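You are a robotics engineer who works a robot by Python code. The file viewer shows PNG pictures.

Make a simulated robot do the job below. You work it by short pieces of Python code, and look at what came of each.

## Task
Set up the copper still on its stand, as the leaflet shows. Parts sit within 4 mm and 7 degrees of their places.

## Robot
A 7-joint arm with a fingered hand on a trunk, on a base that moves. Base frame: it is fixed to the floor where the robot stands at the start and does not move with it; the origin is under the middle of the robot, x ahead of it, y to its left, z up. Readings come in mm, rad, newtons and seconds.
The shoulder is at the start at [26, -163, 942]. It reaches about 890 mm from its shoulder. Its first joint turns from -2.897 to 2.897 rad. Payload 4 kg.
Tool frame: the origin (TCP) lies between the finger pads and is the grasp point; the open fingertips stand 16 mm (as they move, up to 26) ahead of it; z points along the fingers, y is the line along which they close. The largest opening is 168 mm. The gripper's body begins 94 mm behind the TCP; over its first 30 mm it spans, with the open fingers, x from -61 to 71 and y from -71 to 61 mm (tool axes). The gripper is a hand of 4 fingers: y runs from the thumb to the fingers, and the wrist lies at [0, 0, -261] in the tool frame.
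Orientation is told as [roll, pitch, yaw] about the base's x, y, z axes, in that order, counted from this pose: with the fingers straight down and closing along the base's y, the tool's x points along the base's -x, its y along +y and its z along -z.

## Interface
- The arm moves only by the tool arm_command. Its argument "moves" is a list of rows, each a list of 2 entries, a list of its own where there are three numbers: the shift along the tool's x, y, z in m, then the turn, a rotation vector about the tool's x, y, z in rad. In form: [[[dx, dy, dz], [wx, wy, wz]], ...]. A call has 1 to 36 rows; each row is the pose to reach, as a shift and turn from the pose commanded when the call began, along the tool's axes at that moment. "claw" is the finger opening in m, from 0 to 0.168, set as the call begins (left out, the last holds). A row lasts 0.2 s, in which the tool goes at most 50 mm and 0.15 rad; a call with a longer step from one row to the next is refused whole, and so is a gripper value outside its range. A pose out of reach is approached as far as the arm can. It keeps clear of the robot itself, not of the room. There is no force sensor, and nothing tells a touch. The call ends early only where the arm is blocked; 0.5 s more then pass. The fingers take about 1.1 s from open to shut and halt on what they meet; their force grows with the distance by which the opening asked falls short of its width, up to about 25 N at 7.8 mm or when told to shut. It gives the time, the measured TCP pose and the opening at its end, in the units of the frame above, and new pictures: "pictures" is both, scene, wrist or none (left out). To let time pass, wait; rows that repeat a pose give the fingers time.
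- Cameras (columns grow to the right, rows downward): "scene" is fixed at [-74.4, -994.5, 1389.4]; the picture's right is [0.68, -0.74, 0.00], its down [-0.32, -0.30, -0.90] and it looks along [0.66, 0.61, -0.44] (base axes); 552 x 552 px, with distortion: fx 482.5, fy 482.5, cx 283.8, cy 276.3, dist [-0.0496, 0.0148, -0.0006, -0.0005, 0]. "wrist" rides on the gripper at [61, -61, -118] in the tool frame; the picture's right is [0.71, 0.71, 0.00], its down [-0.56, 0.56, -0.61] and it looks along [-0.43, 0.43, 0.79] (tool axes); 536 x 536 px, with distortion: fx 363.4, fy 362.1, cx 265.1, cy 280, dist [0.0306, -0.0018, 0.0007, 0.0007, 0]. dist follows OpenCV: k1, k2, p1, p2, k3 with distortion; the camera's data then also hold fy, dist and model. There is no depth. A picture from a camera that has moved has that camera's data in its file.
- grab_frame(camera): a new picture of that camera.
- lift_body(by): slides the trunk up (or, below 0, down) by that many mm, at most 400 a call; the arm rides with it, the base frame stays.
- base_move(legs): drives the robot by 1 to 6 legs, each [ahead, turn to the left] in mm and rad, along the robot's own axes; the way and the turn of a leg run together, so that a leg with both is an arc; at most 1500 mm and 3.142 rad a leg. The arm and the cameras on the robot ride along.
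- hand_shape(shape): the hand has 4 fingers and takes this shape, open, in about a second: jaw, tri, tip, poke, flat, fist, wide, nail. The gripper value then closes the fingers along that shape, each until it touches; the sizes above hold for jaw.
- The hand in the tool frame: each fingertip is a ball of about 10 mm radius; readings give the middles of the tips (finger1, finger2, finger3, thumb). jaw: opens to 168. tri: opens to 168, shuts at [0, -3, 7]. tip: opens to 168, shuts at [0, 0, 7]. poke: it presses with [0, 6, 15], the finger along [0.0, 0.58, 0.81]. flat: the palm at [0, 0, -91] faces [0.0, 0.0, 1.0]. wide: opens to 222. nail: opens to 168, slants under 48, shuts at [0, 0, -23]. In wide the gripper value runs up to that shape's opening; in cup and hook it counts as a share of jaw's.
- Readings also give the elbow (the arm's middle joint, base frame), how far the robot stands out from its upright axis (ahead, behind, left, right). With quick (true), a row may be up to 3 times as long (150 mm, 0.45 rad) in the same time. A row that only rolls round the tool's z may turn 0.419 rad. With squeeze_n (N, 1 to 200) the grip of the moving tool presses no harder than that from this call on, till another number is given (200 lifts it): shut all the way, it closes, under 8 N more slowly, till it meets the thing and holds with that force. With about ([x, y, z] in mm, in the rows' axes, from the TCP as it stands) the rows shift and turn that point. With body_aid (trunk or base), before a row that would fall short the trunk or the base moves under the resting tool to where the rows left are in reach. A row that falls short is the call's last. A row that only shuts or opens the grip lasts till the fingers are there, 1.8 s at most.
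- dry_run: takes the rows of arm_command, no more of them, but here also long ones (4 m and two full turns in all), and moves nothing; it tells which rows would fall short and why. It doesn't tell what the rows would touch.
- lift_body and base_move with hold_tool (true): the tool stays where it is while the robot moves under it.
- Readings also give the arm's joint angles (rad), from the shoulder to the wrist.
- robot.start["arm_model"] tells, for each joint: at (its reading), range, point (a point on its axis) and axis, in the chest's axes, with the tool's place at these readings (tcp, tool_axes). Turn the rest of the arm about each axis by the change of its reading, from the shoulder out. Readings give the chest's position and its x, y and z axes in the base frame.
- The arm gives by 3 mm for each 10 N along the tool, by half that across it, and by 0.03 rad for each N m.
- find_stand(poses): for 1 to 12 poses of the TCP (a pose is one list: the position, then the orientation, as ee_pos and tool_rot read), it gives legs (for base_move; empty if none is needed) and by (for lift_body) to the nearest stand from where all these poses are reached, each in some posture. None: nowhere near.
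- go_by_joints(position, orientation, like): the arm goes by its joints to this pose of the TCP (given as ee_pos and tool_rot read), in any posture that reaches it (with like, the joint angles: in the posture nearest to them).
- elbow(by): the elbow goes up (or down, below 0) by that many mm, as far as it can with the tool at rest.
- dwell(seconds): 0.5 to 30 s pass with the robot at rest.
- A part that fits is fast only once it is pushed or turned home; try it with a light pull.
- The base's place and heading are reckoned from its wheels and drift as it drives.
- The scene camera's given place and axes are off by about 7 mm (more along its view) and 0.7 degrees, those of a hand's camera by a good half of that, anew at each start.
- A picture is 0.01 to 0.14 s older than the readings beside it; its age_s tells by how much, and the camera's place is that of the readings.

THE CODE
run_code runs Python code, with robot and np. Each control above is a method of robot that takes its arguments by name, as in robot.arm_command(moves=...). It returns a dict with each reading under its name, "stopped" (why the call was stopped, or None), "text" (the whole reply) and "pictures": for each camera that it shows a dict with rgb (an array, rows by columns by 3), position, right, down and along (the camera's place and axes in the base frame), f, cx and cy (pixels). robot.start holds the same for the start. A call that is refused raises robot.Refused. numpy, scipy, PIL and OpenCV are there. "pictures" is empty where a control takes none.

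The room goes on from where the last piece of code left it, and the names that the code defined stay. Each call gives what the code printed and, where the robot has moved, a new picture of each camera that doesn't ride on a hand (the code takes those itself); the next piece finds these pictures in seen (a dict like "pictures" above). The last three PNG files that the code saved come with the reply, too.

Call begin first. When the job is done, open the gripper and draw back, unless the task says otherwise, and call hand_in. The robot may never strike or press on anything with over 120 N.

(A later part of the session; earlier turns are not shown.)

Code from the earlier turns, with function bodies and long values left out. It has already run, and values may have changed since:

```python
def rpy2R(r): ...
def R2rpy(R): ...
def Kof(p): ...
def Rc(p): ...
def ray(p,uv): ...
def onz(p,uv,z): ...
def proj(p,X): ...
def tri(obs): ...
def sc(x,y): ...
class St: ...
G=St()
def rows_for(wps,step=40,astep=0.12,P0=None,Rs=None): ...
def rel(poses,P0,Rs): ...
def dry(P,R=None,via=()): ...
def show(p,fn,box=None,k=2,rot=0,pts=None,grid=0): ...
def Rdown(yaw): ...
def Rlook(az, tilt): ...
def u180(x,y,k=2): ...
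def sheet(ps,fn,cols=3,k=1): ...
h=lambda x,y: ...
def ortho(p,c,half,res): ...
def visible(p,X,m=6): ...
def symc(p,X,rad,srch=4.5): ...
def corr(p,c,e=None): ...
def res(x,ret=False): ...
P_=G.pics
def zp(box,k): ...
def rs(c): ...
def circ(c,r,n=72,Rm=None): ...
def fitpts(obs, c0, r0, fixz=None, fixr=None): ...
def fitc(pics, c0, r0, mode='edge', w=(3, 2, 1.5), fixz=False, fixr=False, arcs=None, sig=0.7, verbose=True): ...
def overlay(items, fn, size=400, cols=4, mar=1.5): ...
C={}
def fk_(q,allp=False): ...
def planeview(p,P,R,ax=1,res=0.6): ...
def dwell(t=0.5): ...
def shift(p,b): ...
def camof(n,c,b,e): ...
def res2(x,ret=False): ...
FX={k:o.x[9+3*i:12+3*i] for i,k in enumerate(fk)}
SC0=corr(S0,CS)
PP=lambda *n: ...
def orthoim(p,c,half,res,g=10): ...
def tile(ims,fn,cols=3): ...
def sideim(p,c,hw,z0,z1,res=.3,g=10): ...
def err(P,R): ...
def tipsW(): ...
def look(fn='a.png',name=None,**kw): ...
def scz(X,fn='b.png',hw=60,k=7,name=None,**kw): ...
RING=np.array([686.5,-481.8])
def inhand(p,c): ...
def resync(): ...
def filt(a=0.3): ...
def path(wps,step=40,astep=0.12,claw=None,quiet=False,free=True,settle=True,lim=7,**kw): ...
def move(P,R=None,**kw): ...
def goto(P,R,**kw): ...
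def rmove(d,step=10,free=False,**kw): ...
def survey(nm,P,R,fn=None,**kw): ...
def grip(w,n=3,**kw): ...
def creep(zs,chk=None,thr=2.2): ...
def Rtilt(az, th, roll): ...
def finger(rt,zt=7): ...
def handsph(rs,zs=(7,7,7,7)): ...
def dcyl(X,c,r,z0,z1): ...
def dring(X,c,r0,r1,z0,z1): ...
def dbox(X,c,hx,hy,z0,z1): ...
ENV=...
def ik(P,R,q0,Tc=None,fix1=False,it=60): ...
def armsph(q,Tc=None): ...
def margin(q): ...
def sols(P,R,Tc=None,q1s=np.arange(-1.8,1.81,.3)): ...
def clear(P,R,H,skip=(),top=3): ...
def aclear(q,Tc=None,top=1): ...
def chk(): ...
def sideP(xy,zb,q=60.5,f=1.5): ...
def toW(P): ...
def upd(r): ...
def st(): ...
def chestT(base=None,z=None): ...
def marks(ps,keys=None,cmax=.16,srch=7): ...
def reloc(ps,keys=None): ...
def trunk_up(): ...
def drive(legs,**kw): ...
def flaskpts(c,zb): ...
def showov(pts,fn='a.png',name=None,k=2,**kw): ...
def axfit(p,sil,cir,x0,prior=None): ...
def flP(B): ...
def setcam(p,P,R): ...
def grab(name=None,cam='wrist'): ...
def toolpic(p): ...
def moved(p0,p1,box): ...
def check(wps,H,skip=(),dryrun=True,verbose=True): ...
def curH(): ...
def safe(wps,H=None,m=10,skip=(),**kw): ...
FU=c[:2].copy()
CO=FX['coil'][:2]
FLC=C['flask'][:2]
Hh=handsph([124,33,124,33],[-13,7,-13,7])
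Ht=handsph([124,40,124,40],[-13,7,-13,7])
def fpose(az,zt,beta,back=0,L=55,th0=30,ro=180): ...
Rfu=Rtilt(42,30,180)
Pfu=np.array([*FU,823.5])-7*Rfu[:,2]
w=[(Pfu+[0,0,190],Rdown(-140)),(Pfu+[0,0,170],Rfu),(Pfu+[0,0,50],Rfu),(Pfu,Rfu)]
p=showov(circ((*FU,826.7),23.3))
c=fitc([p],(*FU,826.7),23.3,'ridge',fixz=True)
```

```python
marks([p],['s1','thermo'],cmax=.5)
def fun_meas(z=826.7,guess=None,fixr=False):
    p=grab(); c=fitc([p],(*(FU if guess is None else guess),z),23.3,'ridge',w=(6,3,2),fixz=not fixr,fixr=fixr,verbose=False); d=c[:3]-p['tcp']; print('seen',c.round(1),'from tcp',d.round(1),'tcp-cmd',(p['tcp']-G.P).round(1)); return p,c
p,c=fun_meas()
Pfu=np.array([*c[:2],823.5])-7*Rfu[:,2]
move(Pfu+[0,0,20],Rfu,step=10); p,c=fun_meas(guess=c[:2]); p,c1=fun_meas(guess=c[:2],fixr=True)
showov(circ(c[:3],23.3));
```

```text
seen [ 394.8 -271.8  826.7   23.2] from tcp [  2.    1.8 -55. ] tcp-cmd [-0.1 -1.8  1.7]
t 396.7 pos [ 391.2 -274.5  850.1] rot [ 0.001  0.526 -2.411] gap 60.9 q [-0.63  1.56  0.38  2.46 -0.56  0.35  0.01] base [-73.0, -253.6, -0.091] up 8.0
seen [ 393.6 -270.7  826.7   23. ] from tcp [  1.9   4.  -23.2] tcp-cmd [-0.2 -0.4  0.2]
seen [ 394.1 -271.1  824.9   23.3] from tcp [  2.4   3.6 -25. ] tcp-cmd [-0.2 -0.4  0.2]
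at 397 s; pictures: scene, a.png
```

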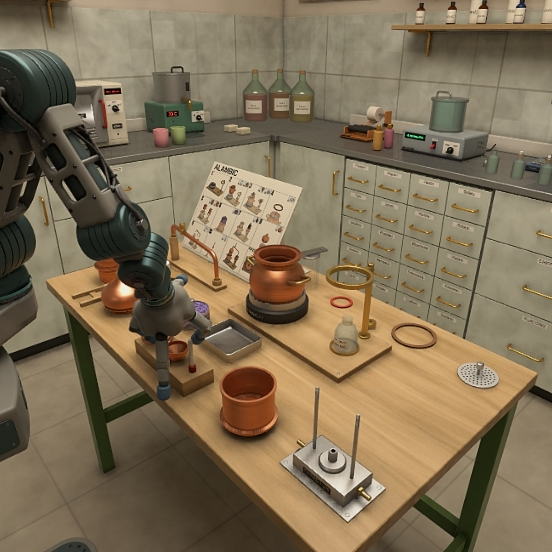

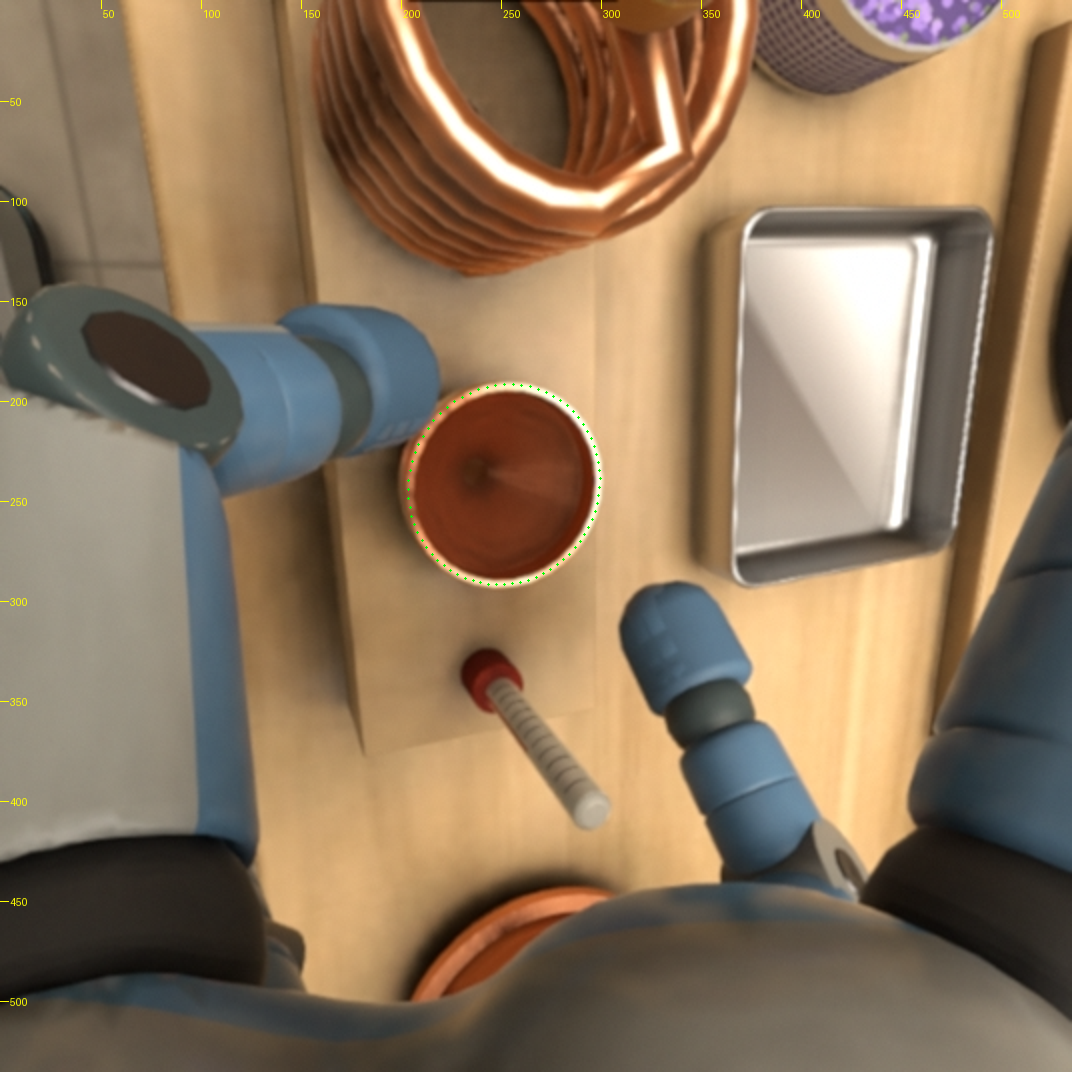

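```python
Pfu=np.array([394.0,-271.1,822.8])-7*Rfu[:,2]
move(Pfu,Rfu,step=7); p,c1=fun_meas(guess=(394,-271),fixr=True); print(inhand(p,c1))
assert np.linalg.norm(inhand(p,c1)[:2]-[1.5,0])<3.5
show(p,'c.png',box=(150,130,400,380),k=3)
grip(52,2,squeeze_n=7); grip(30,5)
p,c1=fun_meas(guess=(394,-271),fixr=True); print(inhand(p,c1)); show(p,'a.png',box=(150,130,400,380),k=3); scz((*FU,820),hw=40,k=9);
```

```text
t 398.2 pos [ 391.1 -272.7  829.7] rot [ 0.001  0.526 -2.411] gap 60.9 q [-0.64  1.57  0.44  2.44 -0.55  0.31 -0.01] base [-73.0, -253.6, -0.091] up 17.0
seen [ 394.2 -271.1  825.4   23.3] from tcp [ 2.9  2.4 -3.7] tcp-cmd [ 0.  -0.4  0.1]
[1.395 0.104 5.145]
gap 51.8 [[124.1, -0.4, -13.2], [0.0, 36.2, 6.4], [-123.6, 0.3, -12.6], [-0.1, -35.7, 5.7]] tcp [392.6, -271.9, 829.7]
gap 43.0 [[99.3, 0.5, 5.0], [0.0, 31.1, 6.3], [-105.8, -0.3, 1.2], [0.5, -28.9, 6.0]] tcp [392.7, -271.9, 829.6]
seen [ 394.6 -271.8  825.4   23.3] from tcp [ 3.2  1.7 -3.7] tcp-cmd [ 0.1 -0.3  0. ]
[1.17  0.82  4.974]
at 401 s; pictures: scene, c.png, a.png, b.png
```

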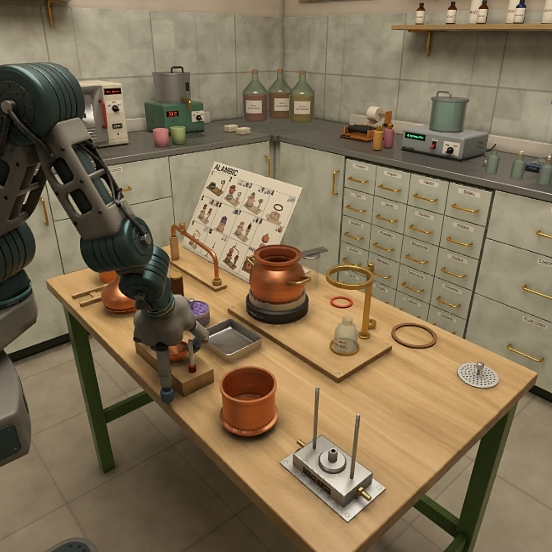

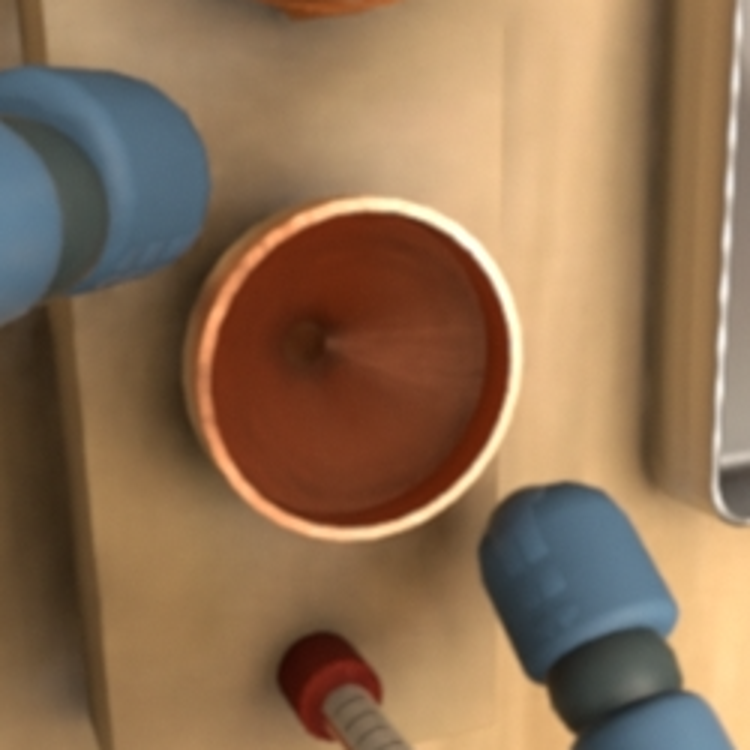

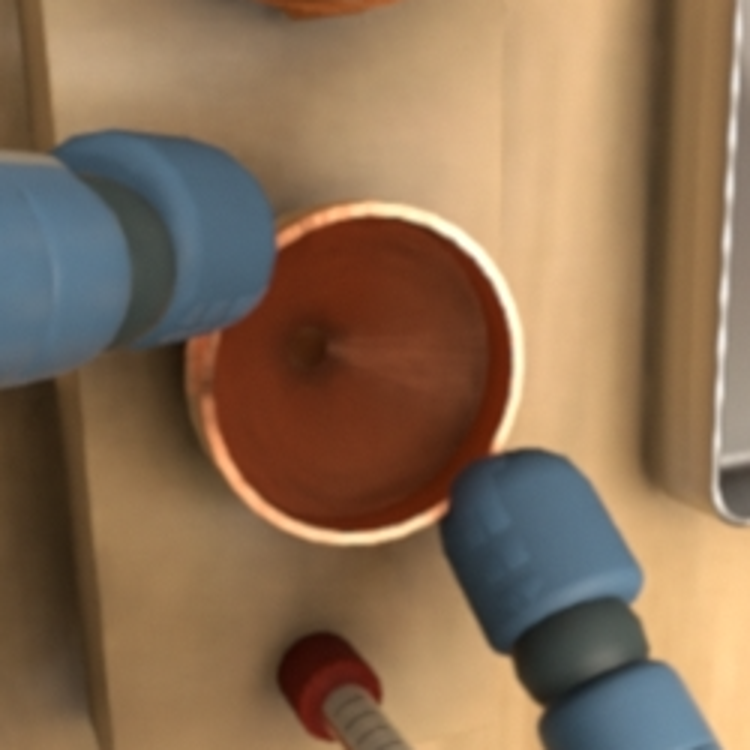

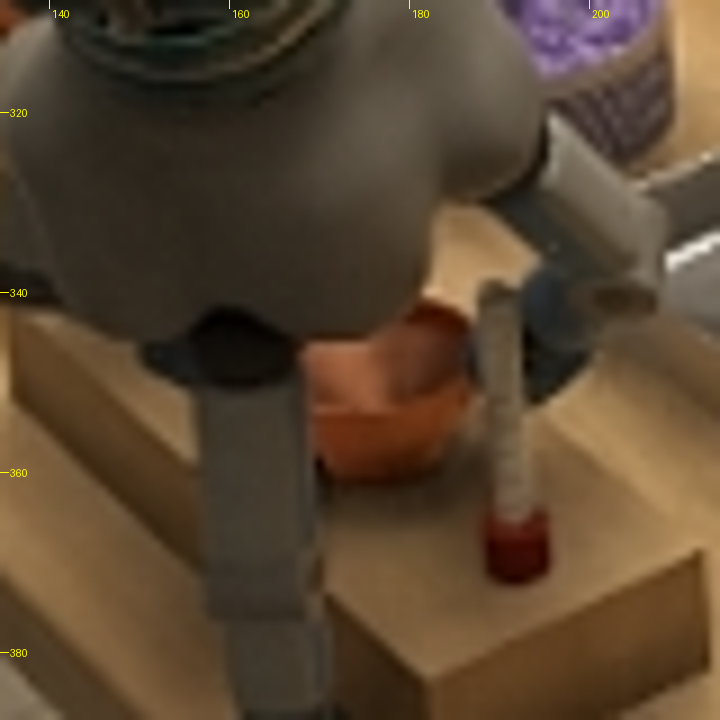

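```python
print(tipsW())
dwell(); print(G.r['fingertips'],G.r['finger_gap'],G.mP); print(tipsW())
look(); scz((*FU,820),hw=70,k=6);
```

```text
[[ 457.351 -213.985  875.133]
 [ 414.272 -293.649  824.179]
 [ 323.266 -332.998  775.442]
 [ 374.474 -248.746  824.637]]
[[97.9, 0.9, 4.7], [0.0, 31.1, 6.3], [-98.9, -0.3, 4.6], [0.5, -28.9, 6.0]] 43.0 [ 391.074 -272.578  829.6  ]
[[ 456.503 -215.191  874.69 ]
 [ 414.172 -293.649  824.179]
 [ 328.885 -327.88   775.966]
 [ 374.374 -248.746  824.637]]
at 402 s; pictures: scene, a.png, b.png
```

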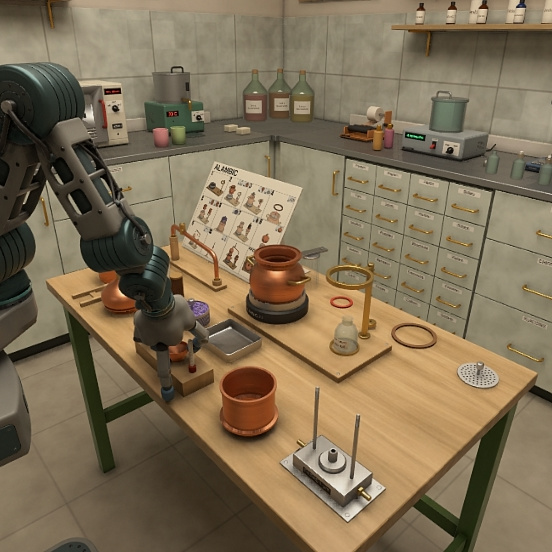

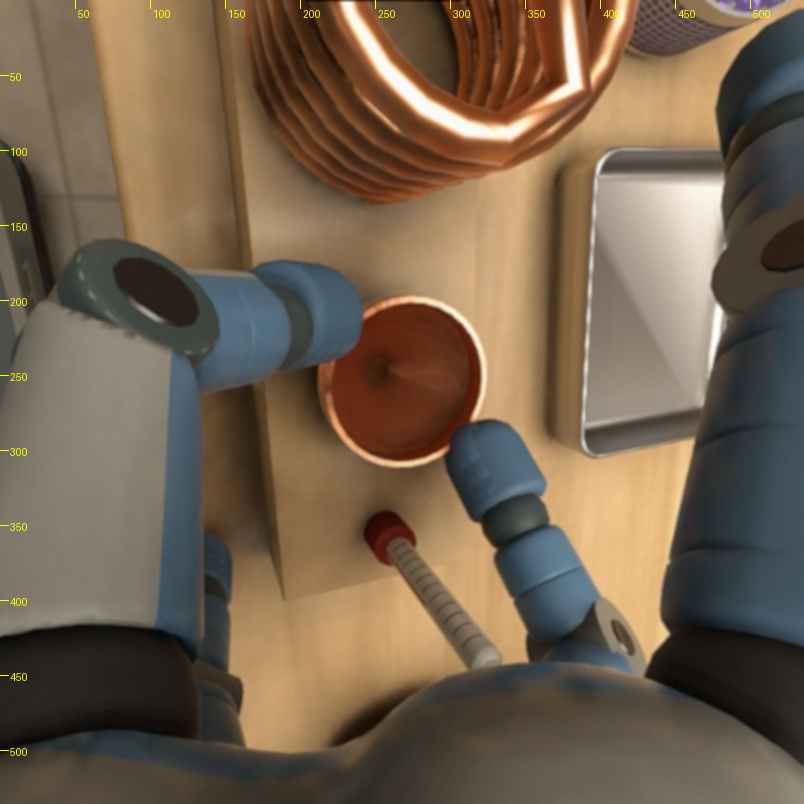

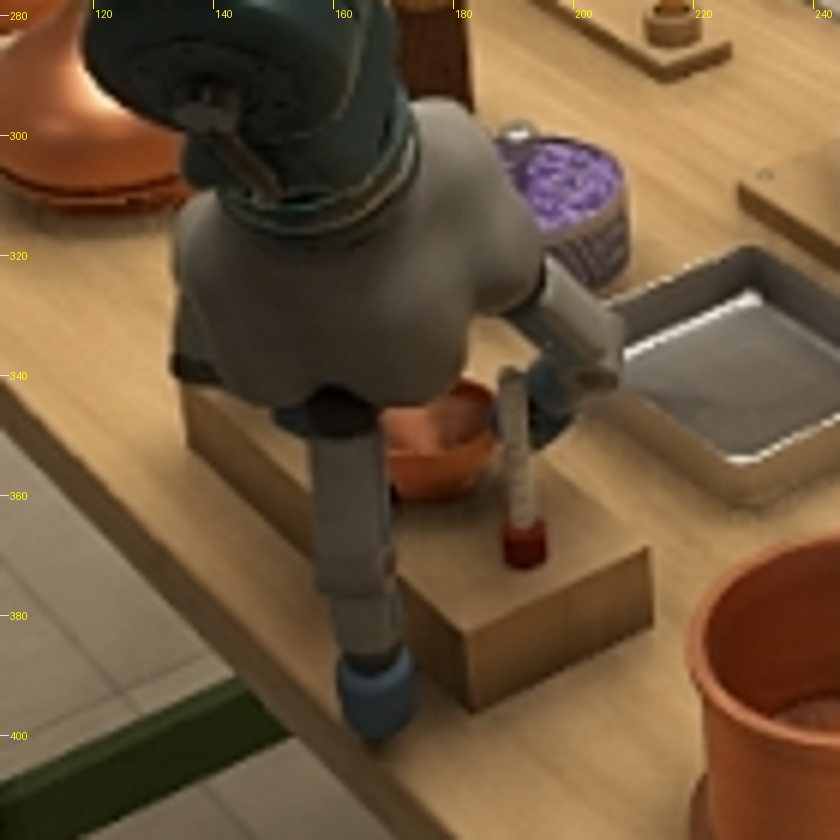

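```python
for w_ in (38,42,45,52):
    grip(w_,6)
for w_ in (46,42,39):
    grip(w_,6)
look(box=(150,130,400,380),k=3);
```

```text
gap 43.0 [[97.9, 0.9, 4.7], [0.0, 31.1, 6.3], [-97.1, 0.6, 4.7], [0.5, -28.9, 6.0]] tcp [392.6, -271.9, 829.6]
gap 42.0 [[97.9, 0.9, 4.7], [-0.1, 31.5, 7.5], [-97.1, 0.6, 4.7], [0.2, -29.6, 6.8]] tcp [392.6, -271.9, 829.9]
gap 44.6 [[97.9, 0.9, 4.7], [0.3, 32.7, 5.8], [-97.1, 0.6, 4.7], [0.0, -30.0, 5.1]] tcp [392.6, -272.0, 829.7]
gap 52.4 [[124.0, 0.2, -12.0], [-0.3, 35.5, 6.7], [-124.7, -0.4, -12.5], [-0.6, -34.5, 5.8]] tcp [392.6, -272.0, 829.7]
gap 46.7 [[118.9, -0.2, -7.8], [0.0, 31.6, 5.9], [-120.3, -0.1, -10.6], [-0.1, -32.6, 6.3]] tcp [392.6, -272.0, 829.8]
gap 44.5 [[97.3, 0.4, 5.6], [-0.5, 29.5, 6.2], [-100.5, -0.2, 2.9], [0.1, -29.8, 6.1]] tcp [392.6, -271.9, 829.8]
gap 44.5 [[97.3, 0.4, 5.6], [-0.5, 29.5, 6.2], [-98.2, 0.3, 3.4], [0.1, -29.8, 6.1]] tcp [392.6, -271.9, 829.8]
at 413 s; pictures: scene, a.png
```

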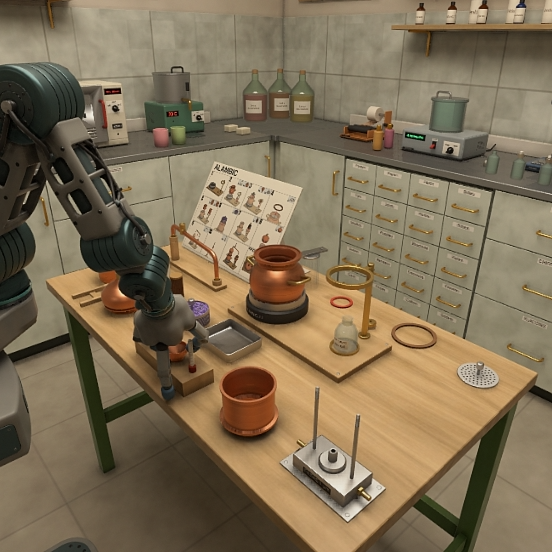

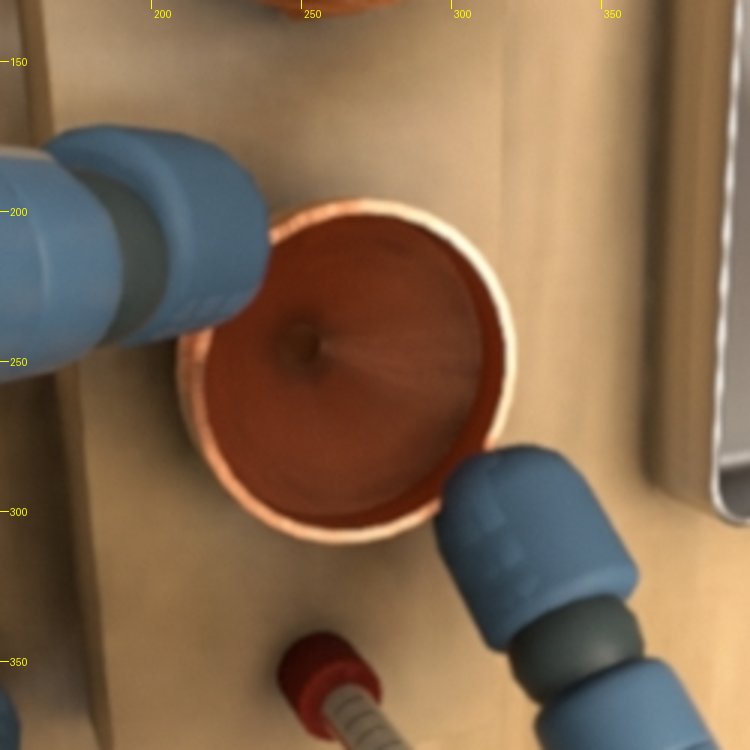

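```python
Hh=handsph([98,30,98,30],[5,6,5,6]); Ho=handsph([124,36,124,36],[-13,7,-13,7])
for az in (-30,25):
  for th in (30,33,36,39,42,45,50):
    R=Rtilt(az,th,180); print(az,th,[(z,)+clear(np.array([*FLC,z])-6*R[:,2],R,Hh,skip=['flask'],top=1)[0] for z in(912,903,895,888,882)])
```

```text
-30 30 [(912, -2.7, 'uring', 'f3'), (903, 3.6, 'uring', 'f3'), (895, 3.5, 'uring', 'f3'), (888, -0.4, 'uring', 'f0'), (882, -4.6, 'uring', 'f0')]
-30 33 [(912, -1.7, 'uring', 'f3'), (903, 4.7, 'uring', 'f3'), (895, 4.8, 'uring', 'f0'), (888, -0.8, 'uring', 'f0'), (882, -5.1, 'uring', 'f0')]
-30 36 [(912, -0.7, 'uring', 'f3'), (903, 5.9, 'uring', 'f3'), (895, 5.1, 'uring', 'f0'), (888, -0.8, 'uring', 'f0'), (882, -5.7, 'uring', 'f0')]
-30 39 [(912, 0.4, 'uring', 'f3'), (903, 7.2, 'uring', 'f3'), (895, 5.2, 'uring', 'f0'), (888, -0.4, 'uring', 'f0'), (882, -5.8, 'uring', 'f0')]
-30 42 [(912, 1.6, 'uring', 'f3'), (903, 8.6, 'uring', 'f3'), (895, 5.8, 'uring', 'f0'), (888, -0.3, 'uring', 'f0'), (882, -5.4, 'uring', 'f0')]
-30 45 [(912, 2.9, 'uring', 'f3'), (903, 10.0, 'uring', 'f3'), (895, 6.7, 'uring', 'f0'), (888, 0.2, 'uring', 'f0'), (882, -4.6, 'uring', 'f0')]
-30 50 [(912, 5.1, 'uring', 'f3'), (903, 12.6, 'uring', 'f3'), (895, 8.4, 'uring', 'f0'), (888, 1.8, 'uring', 'f0'), (882, -3.8, 'uring', 'f0')]
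25 30 [(912, -3.4, 'uring', 'f3'), (903, 2.9, 'uring', 'f3'), (895, 2.6, 'uring', 'f3'), (888, -0.8, 'uring', 'f0'), (882, -5.4, 'uring', 'f0')]
25 33 [(912, -2.4, 'uring', 'f3'), (903, 4.0, 'uring', 'f3'), (895, 4.2, 'uring', 'f0'), (888, -1.3, 'uring', 'f0'), (882, -5.3, 'uring', 'f0')]
25 36 [(912, -1.3, 'uring', 'f3'), (903, 5.3, 'uring', 'f3'), (895, 4.5, 'uring', 'f0'), (888, -1.4, 'uring', 'f0'), (882, -6.0, 'uring', 'f0')]
25 39 [(912, -0.2, 'uring', 'f3'), (903, 6.6, 'uring', 'f3'), (895, 4.8, 'uring', 'f0'), (888, -1.0, 'uring', 'f0'), (882, -6.3, 'uring', 'f0')]
25 42 [(912, 1.0, 'uring', 'f3'), (903, 8.0, 'uring', 'f3'), (895, 5.3, 'uring', 'f0'), (888, -0.5, 'uring', 'f0'), (882, -6.0, 'uring', 'f0')]
25 45 [(912, 2.3, 'uring', 'f3'), (903, 9.4, 'uring', 'f3'), (895, 6.3, 'uring', 'f0'), (888, -0.1, 'uring', 'f0'), (882, -5.3, 'uring', 'f0')]
25 50 [(912, 4.6, 'uring', 'f3'), (903, 12.0, 'uring', 'f3'), (895, 8.0, 'uring', 'f0'), (888, 1.6, 'uring', 'f0'), (882, -4.2, 'uring', 'f0')]
at 413 s; pictures: none, as the robot has not moved
```

```python
grip(30,3)
p0=grab()
print(check([(G.P+[0,0,170],None)],curH(),skip=['funnel','table']))
rmove((0,0,45),step=6); p1=grab(); print(G.r['finger_gap'])
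rmove((0,0,125),step=20,free=True)
del ENV['funnel']
p=look(name='q0',box=(150,130,400,380),k=4,grid=10); scz(G.mP,hw=50,k=8); print(G.r['fingertips'])
```

```text
gap 44.5 [[97.3, 0.4, 5.6], [-0.5, 29.5, 6.2], [-98.2, 0.3, 3.4], [0.1, -29.8, 6.1]] tcp [392.6, -271.9, 829.8]
[ 391. -273.  999.] [(11.4, 'thermo', 'f1'), (14.0, 'block', 'f2')]
every row is in reach
11.4
t 416.5 pos [ 393.1 -273.9  873.1] rot [ 0.001  0.527 -2.403] gap 44.2 q [-0.64  1.57  0.25  2.45 -0.59  0.47  0.08] base [-73.0, -253.6, -0.091] up 21.0
44.2
t 418.9 pos [ 391.9 -273.3 1000.8] rot [ 0.002  0.524 -2.402] gap 44.4 q [-0.61  1.61 -0.1   2.29 -0.88  0.89  0.46] base [-73.0, -253.6, -0.091] up 21.0
[[97.3, 0.4, 5.6], [0.3, 29.0, 5.9], [-98.2, 0.3, 3.4], [0.1, -29.8, 6.1]]
at 419 s; pictures: scene, a.png, b.png
```

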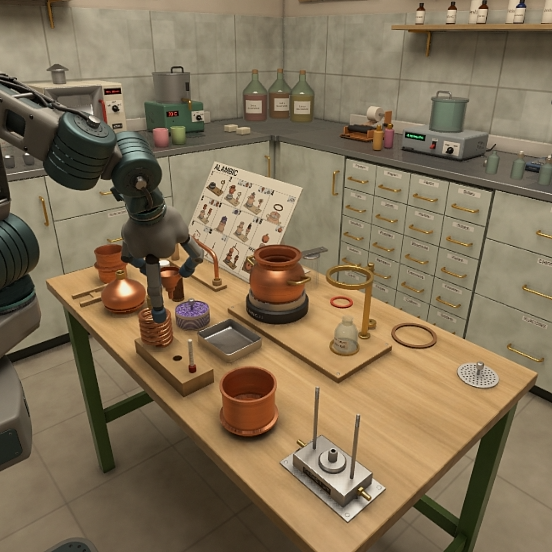

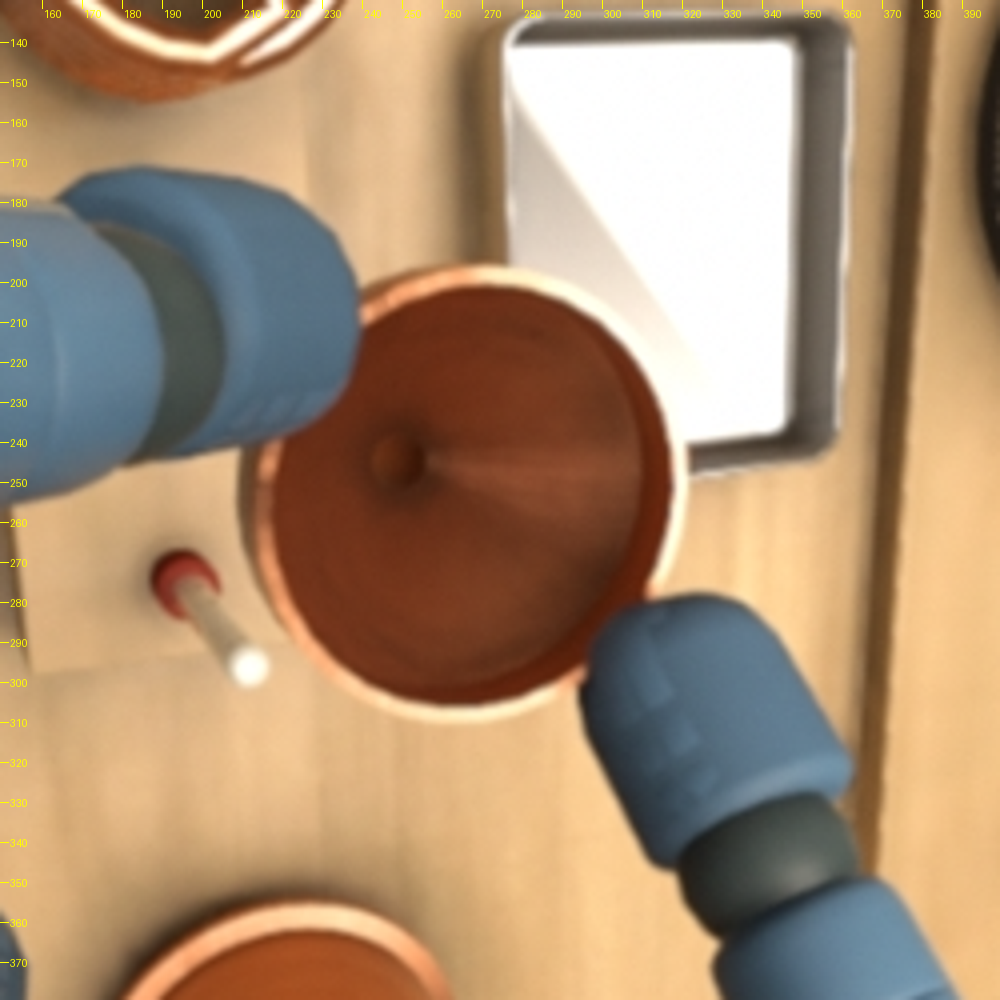

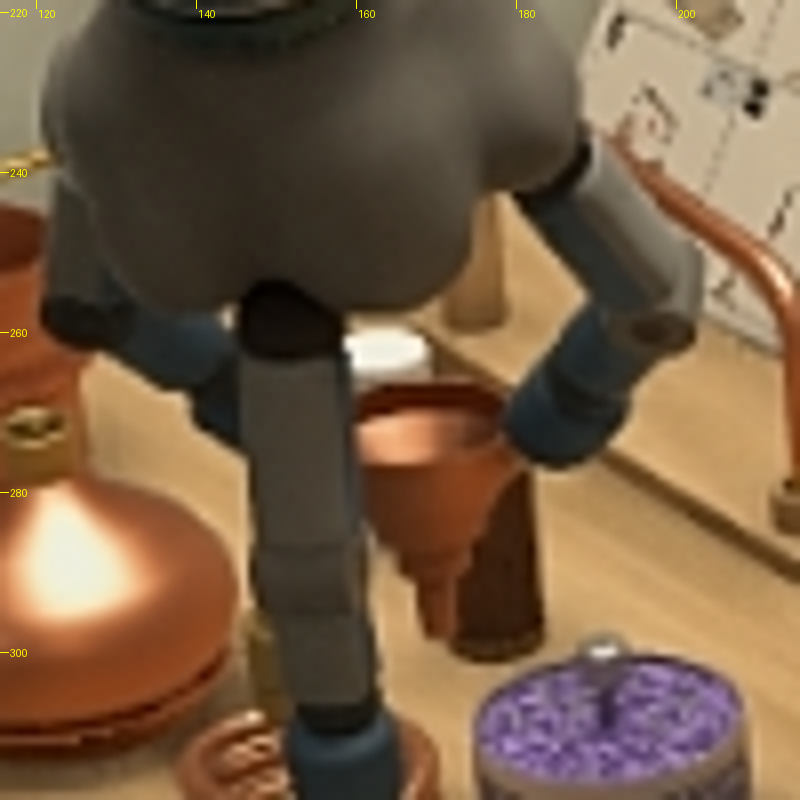

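```python
AZ=-30; R=Rtilt(AZ,30,180)
safe([((420,-330,1030),Rtilt(10,30,180)),((440,-520,1050),R)],step=25,astep=.06)
ps_=grab('q1','scene'); pw=grab('q2')
Q=pw['tcp']+6*pw['R'][:,2]
tile([sideim(ps_,Q,45,Q[2]-75,Q[2]+25,.12)],'a.png'); print(Q); show(pw,'b.png',box=(150,130,400,380),k=4,grid=10)
```

```text
t 424.3 pos [ 440.5 -518.2 1049.9] rot [0.004 0.526 2.623] gap 44.4 q [-0.54  1.47  0.06  1.88 -0.32  0.7   1.33] base [-73.0, -253.6, -0.091] up 21.0
[ 442.825 -520.302 1043.866]
at 424 s; pictures: scene, a.png, b.png
```

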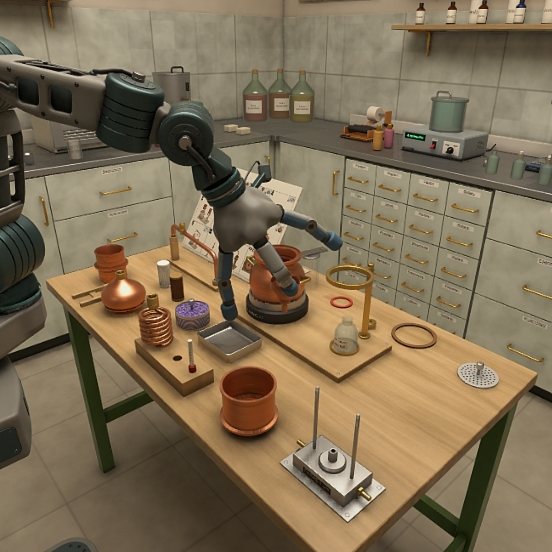

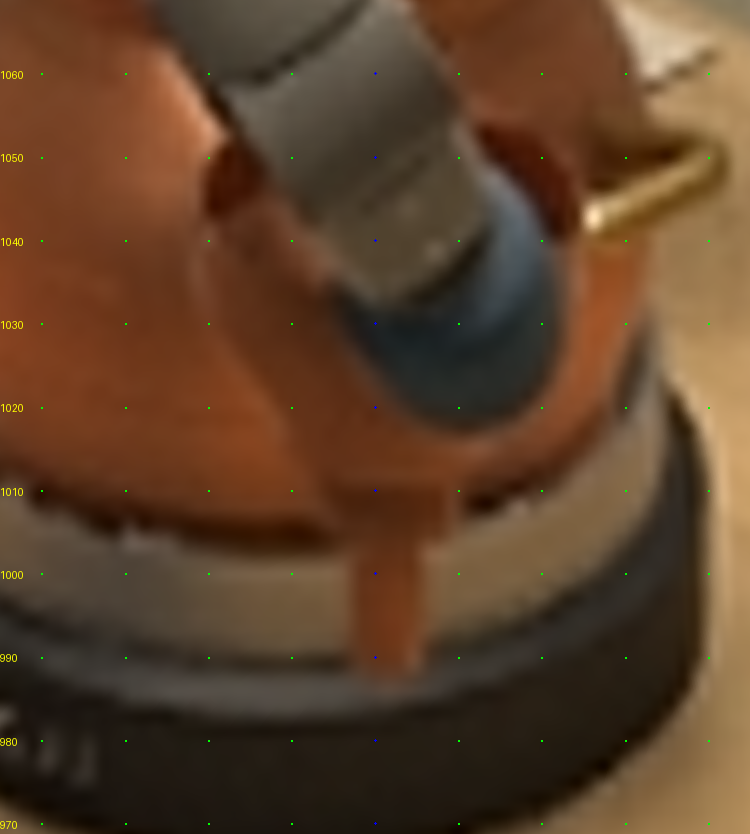

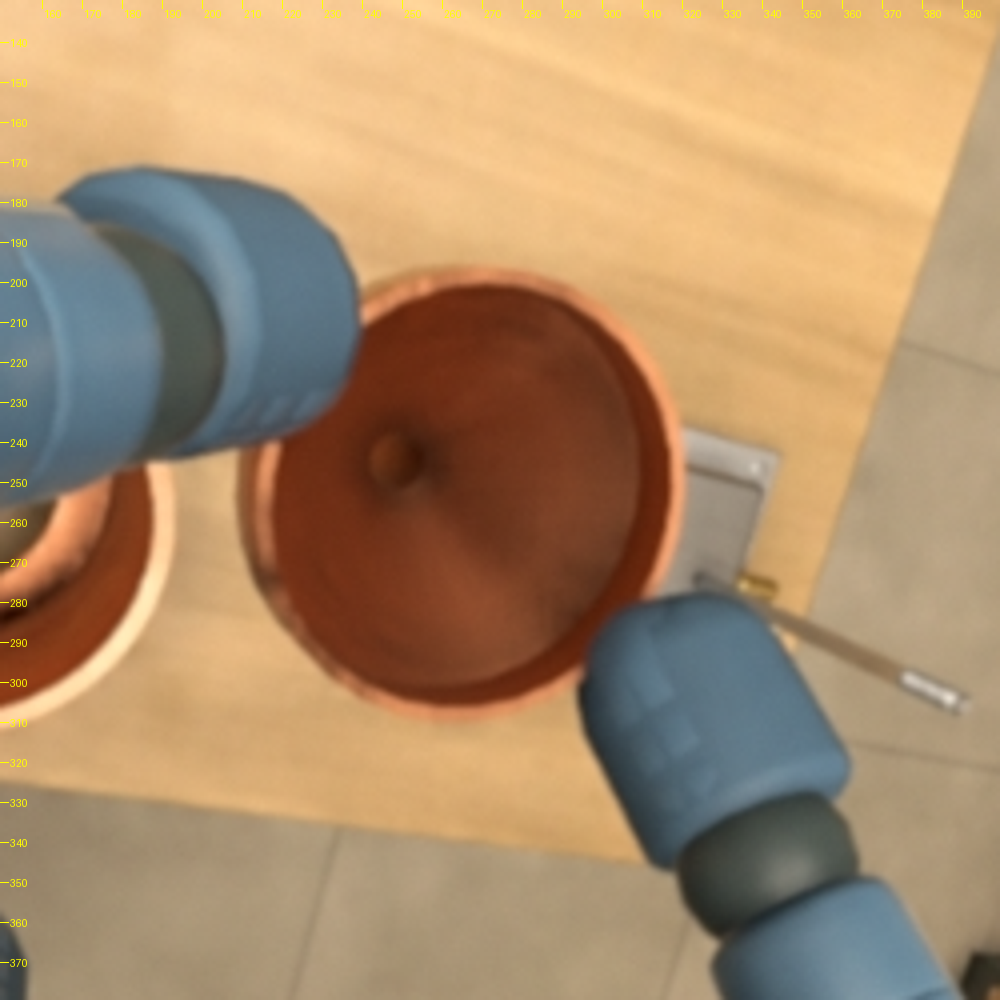

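```python
def fpose(zt,beta,back=0,L=55,c=None):
    c=FLC if c is None else c
    f=np.array([np.cos(np.radians(AZ)),np.sin(np.radians(AZ)),0]); b=np.radians(beta); R=Rtilt(AZ,30+beta,180)
    return np.array([*c,zt])-back*f+L*(-np.sin(b)*f+[0,0,np.cos(b)])-6*R[:,2],R
w=[fpose(960,22,130),fpose(866,22,110),fpose(862,22,60),fpose(860,22,25),fpose(860,22,0),fpose(850,17),fpose(843,10),fpose(838,3)]
print(check(w,curH()))
safe(w[:3],step=20,astep=.06)
pw=grab('q3'); print(moved(P_['q2'],pw,(235,228,270,262)))
c=fitc([pw],C['flask'][:3],12.1,'ridge',fixz=True,w=(4,2))
showov(np.concatenate([flaskpts(FLC,780.5),circ((*RING,955.5),50),circ((*RING,955.5),42)])); scz((*RING,890),hw=65,k=7);
```

```text
[ 554. -405. 1015.] [(102.1, 'col', 'f2'), (121.6, 'thermo', 'f2')]
[ 571. -415.  921.] [(31.9, 'uring', 'f0'), (61.3, 'tray', 'f2')]
[ 614. -440.  917.] [(25.3, 'uring', 'f0'), (63.5, 'table', 'f2')]
[ 645. -458.  915.] [(21.4, 'uring', 'f1'), (33.7, 'arm_', 'f0')]
[ 666. -470.  915.] [(12.4, 'uring', 'f1'), (23.9, 'arm_', 'f0')]
[ 670. -473.  907.] [(7.6, 'uring', 'f0'), (13.0, 'arm_', 'f0')]
[ 677. -476.  902.] [(1.4, 'uring', 'f0'), (9.3, 'arm_', 'f0')]
[ 683. -480.  898.] [(0.4, 'uring', 'f0'), (8.8, 'arm_', 'f0')]
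every row is in reach
0.4
t 428.8 pos [ 615.  -441.2  914.5] rot [-0.002  0.907  2.615] gap 29.9 q [-0.8   1.24  0.59  1.92 -0.   -0.27  1.57] base [-73.0, -253.6, -0.091] up 21.0
Traceback (most recent call last):
  File "code73", line 9, in <module>
    pw=grab('q3'); print(moved(P_['q2'],pw,(235,228,270,262)))
                         ~~~~~^^^^^^^^^^^^^^^^^^^^^^^^^^^^^^^
  File "code56", line 19, in moved
    M=np.eye(2,3,dtype=np.float32); cc,M=cv2.findTransformECC(a,b,M,cv2.MOTION_TRANSLATION); return M[:,2].round(1),round(cc,2)
                                         ~~~~~~~~~~~~~~~~~~~~^^^^^^^^^^^^^^^^^^^^^^^^^^^^^^
cv2.error: OpenCV(4.12.0) /io/opencv/modules/video/src/ecc.cpp:589: error: (-7:Iterations do not converge) The algorithm stopped before its convergence. The correlation is going to be minimized. Images may be uncorrelated or non-overlapped in function 'findTransformECC'
at 429 s; pictures: scene
```

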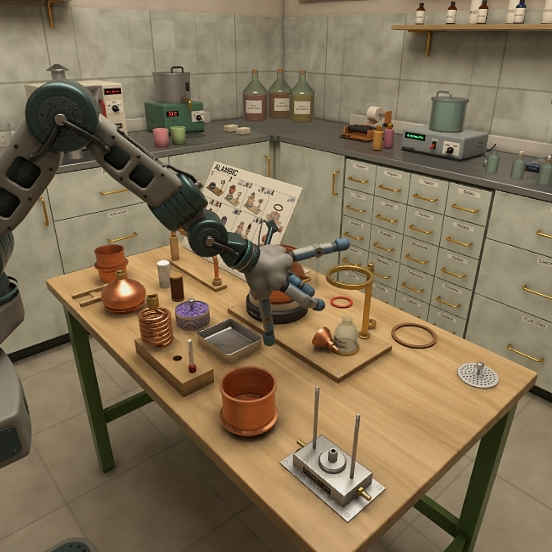

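```python
print(G.r['fingertips']); look(name='q3',k=2); scz((*RING,800),hw=40,k=12,name='q4');
```

```text
[[123.9, 0.2, -13.1], [-0.2, 24.6, 6.5], [-124.0, 0.1, -13.3], [-0.2, -24.8, 7.4]]
at 429 s; pictures: a.png, b.png
```

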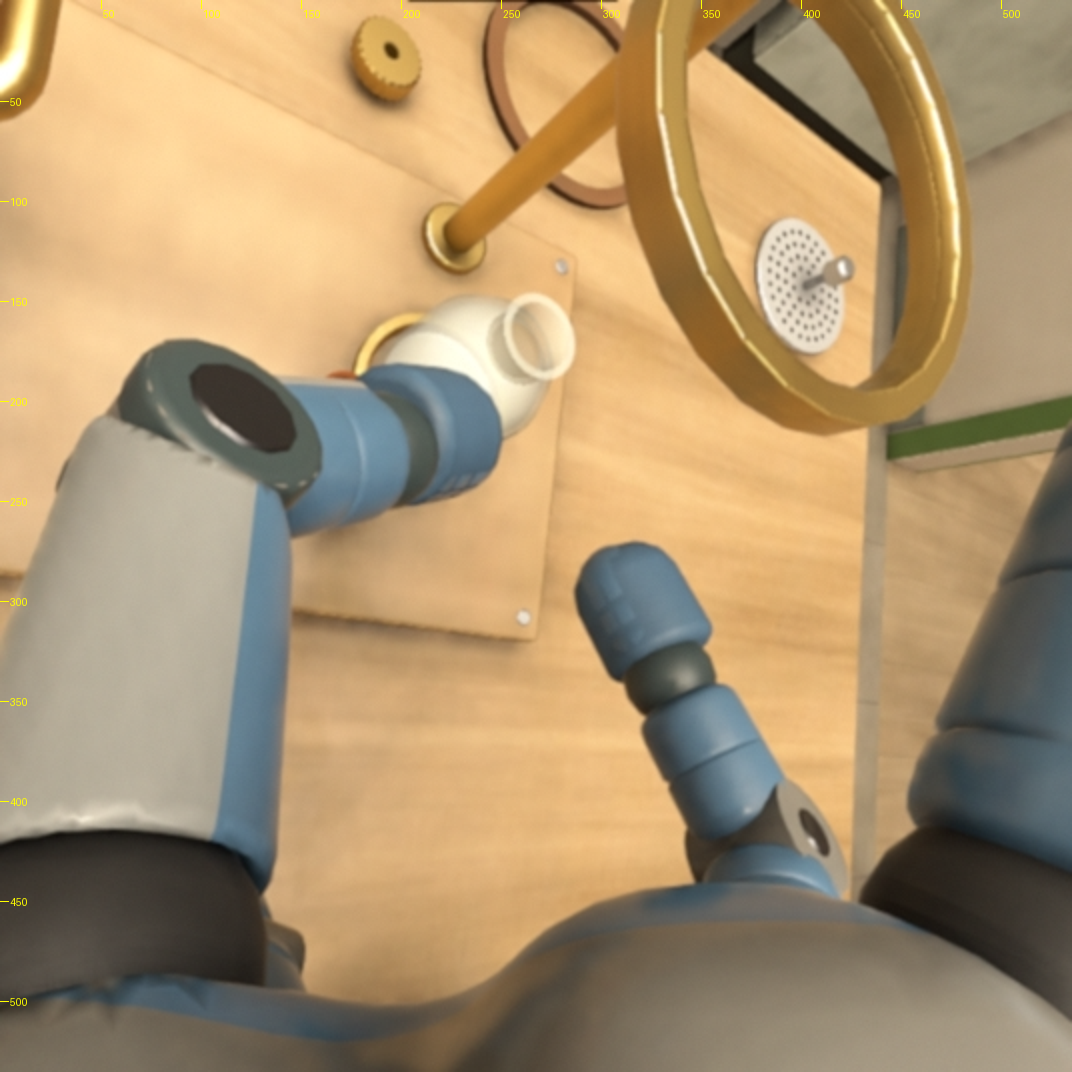

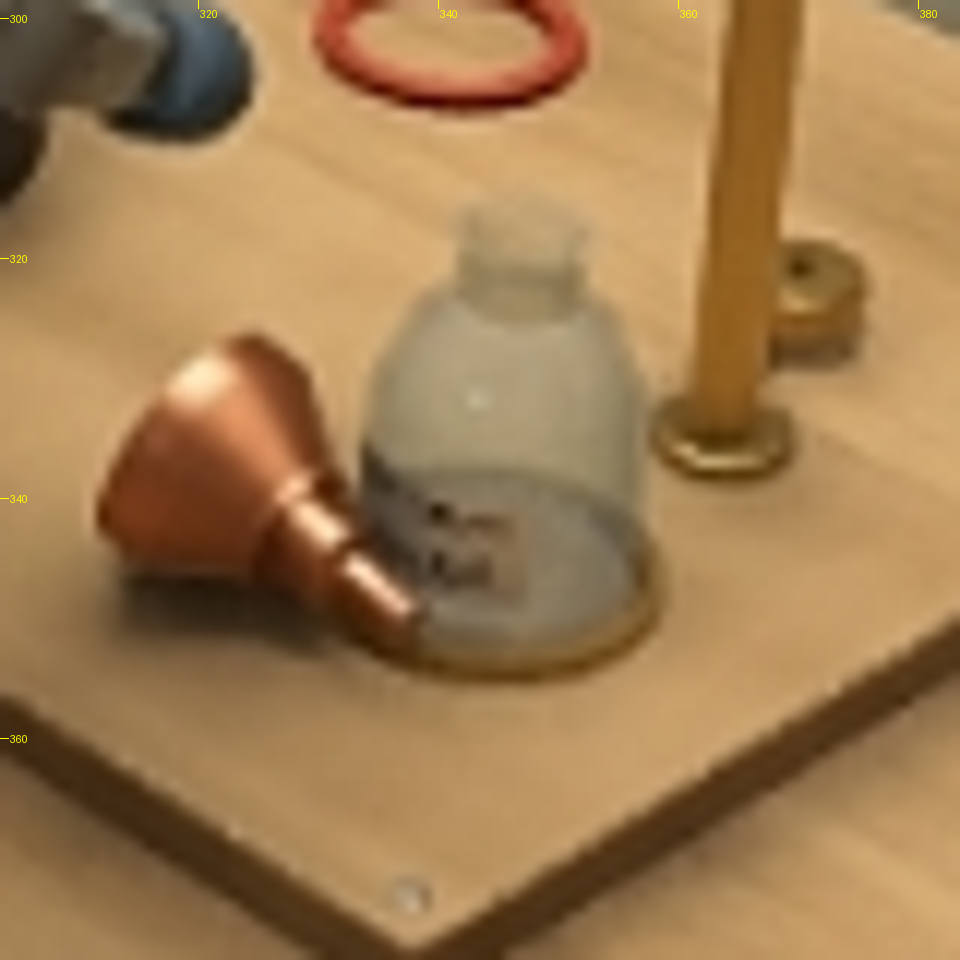

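```python
safe([fpose(880,22,120),fpose(990,22,130),((560,-430,1040),Rdown(-140))],step=25)
upd(robot.hand_shape(shape='jaw')); grip(168)
ps=[survey('r0',(590,-400,1000),Rdown(-110),'a.png'),survey('r1',(580,-450,990),Rdown(-50),'b.png'),survey('r2',(590,-520,1000),Rdown(0),'c.png')]
marks(ps);
```

```text
t 433.9 pos [ 560.  -428.9 1039.5] rot [-0.001  0.    -2.445] gap 29.8 q [-0.34  0.74  0.59  1.04 -0.    1.51  0.4 ] base [-73.0, -253.6, -0.091] up 21.0
gap 167.7 [[93.8, -0.2, 7.4], [0.9, 93.5, 7.3], [-93.5, -0.2, 7.0], [-0.2, -93.7, 6.8]] tcp [561.4, -428.3, 1039.5]
s3 [-0.6 -0.5] 0.1 | s4 [-0.7 -0.1] 0.16 | nut2 [-0.3  0.3] 0.01 | 
s3 [0.6 0.6] 0.04 | 
s3 [-0.7  0.9] 0.03 | s4 [-1.   0.9] 0.08 |
at 443 s; pictures: scene, a.png, b.png, c.png
```

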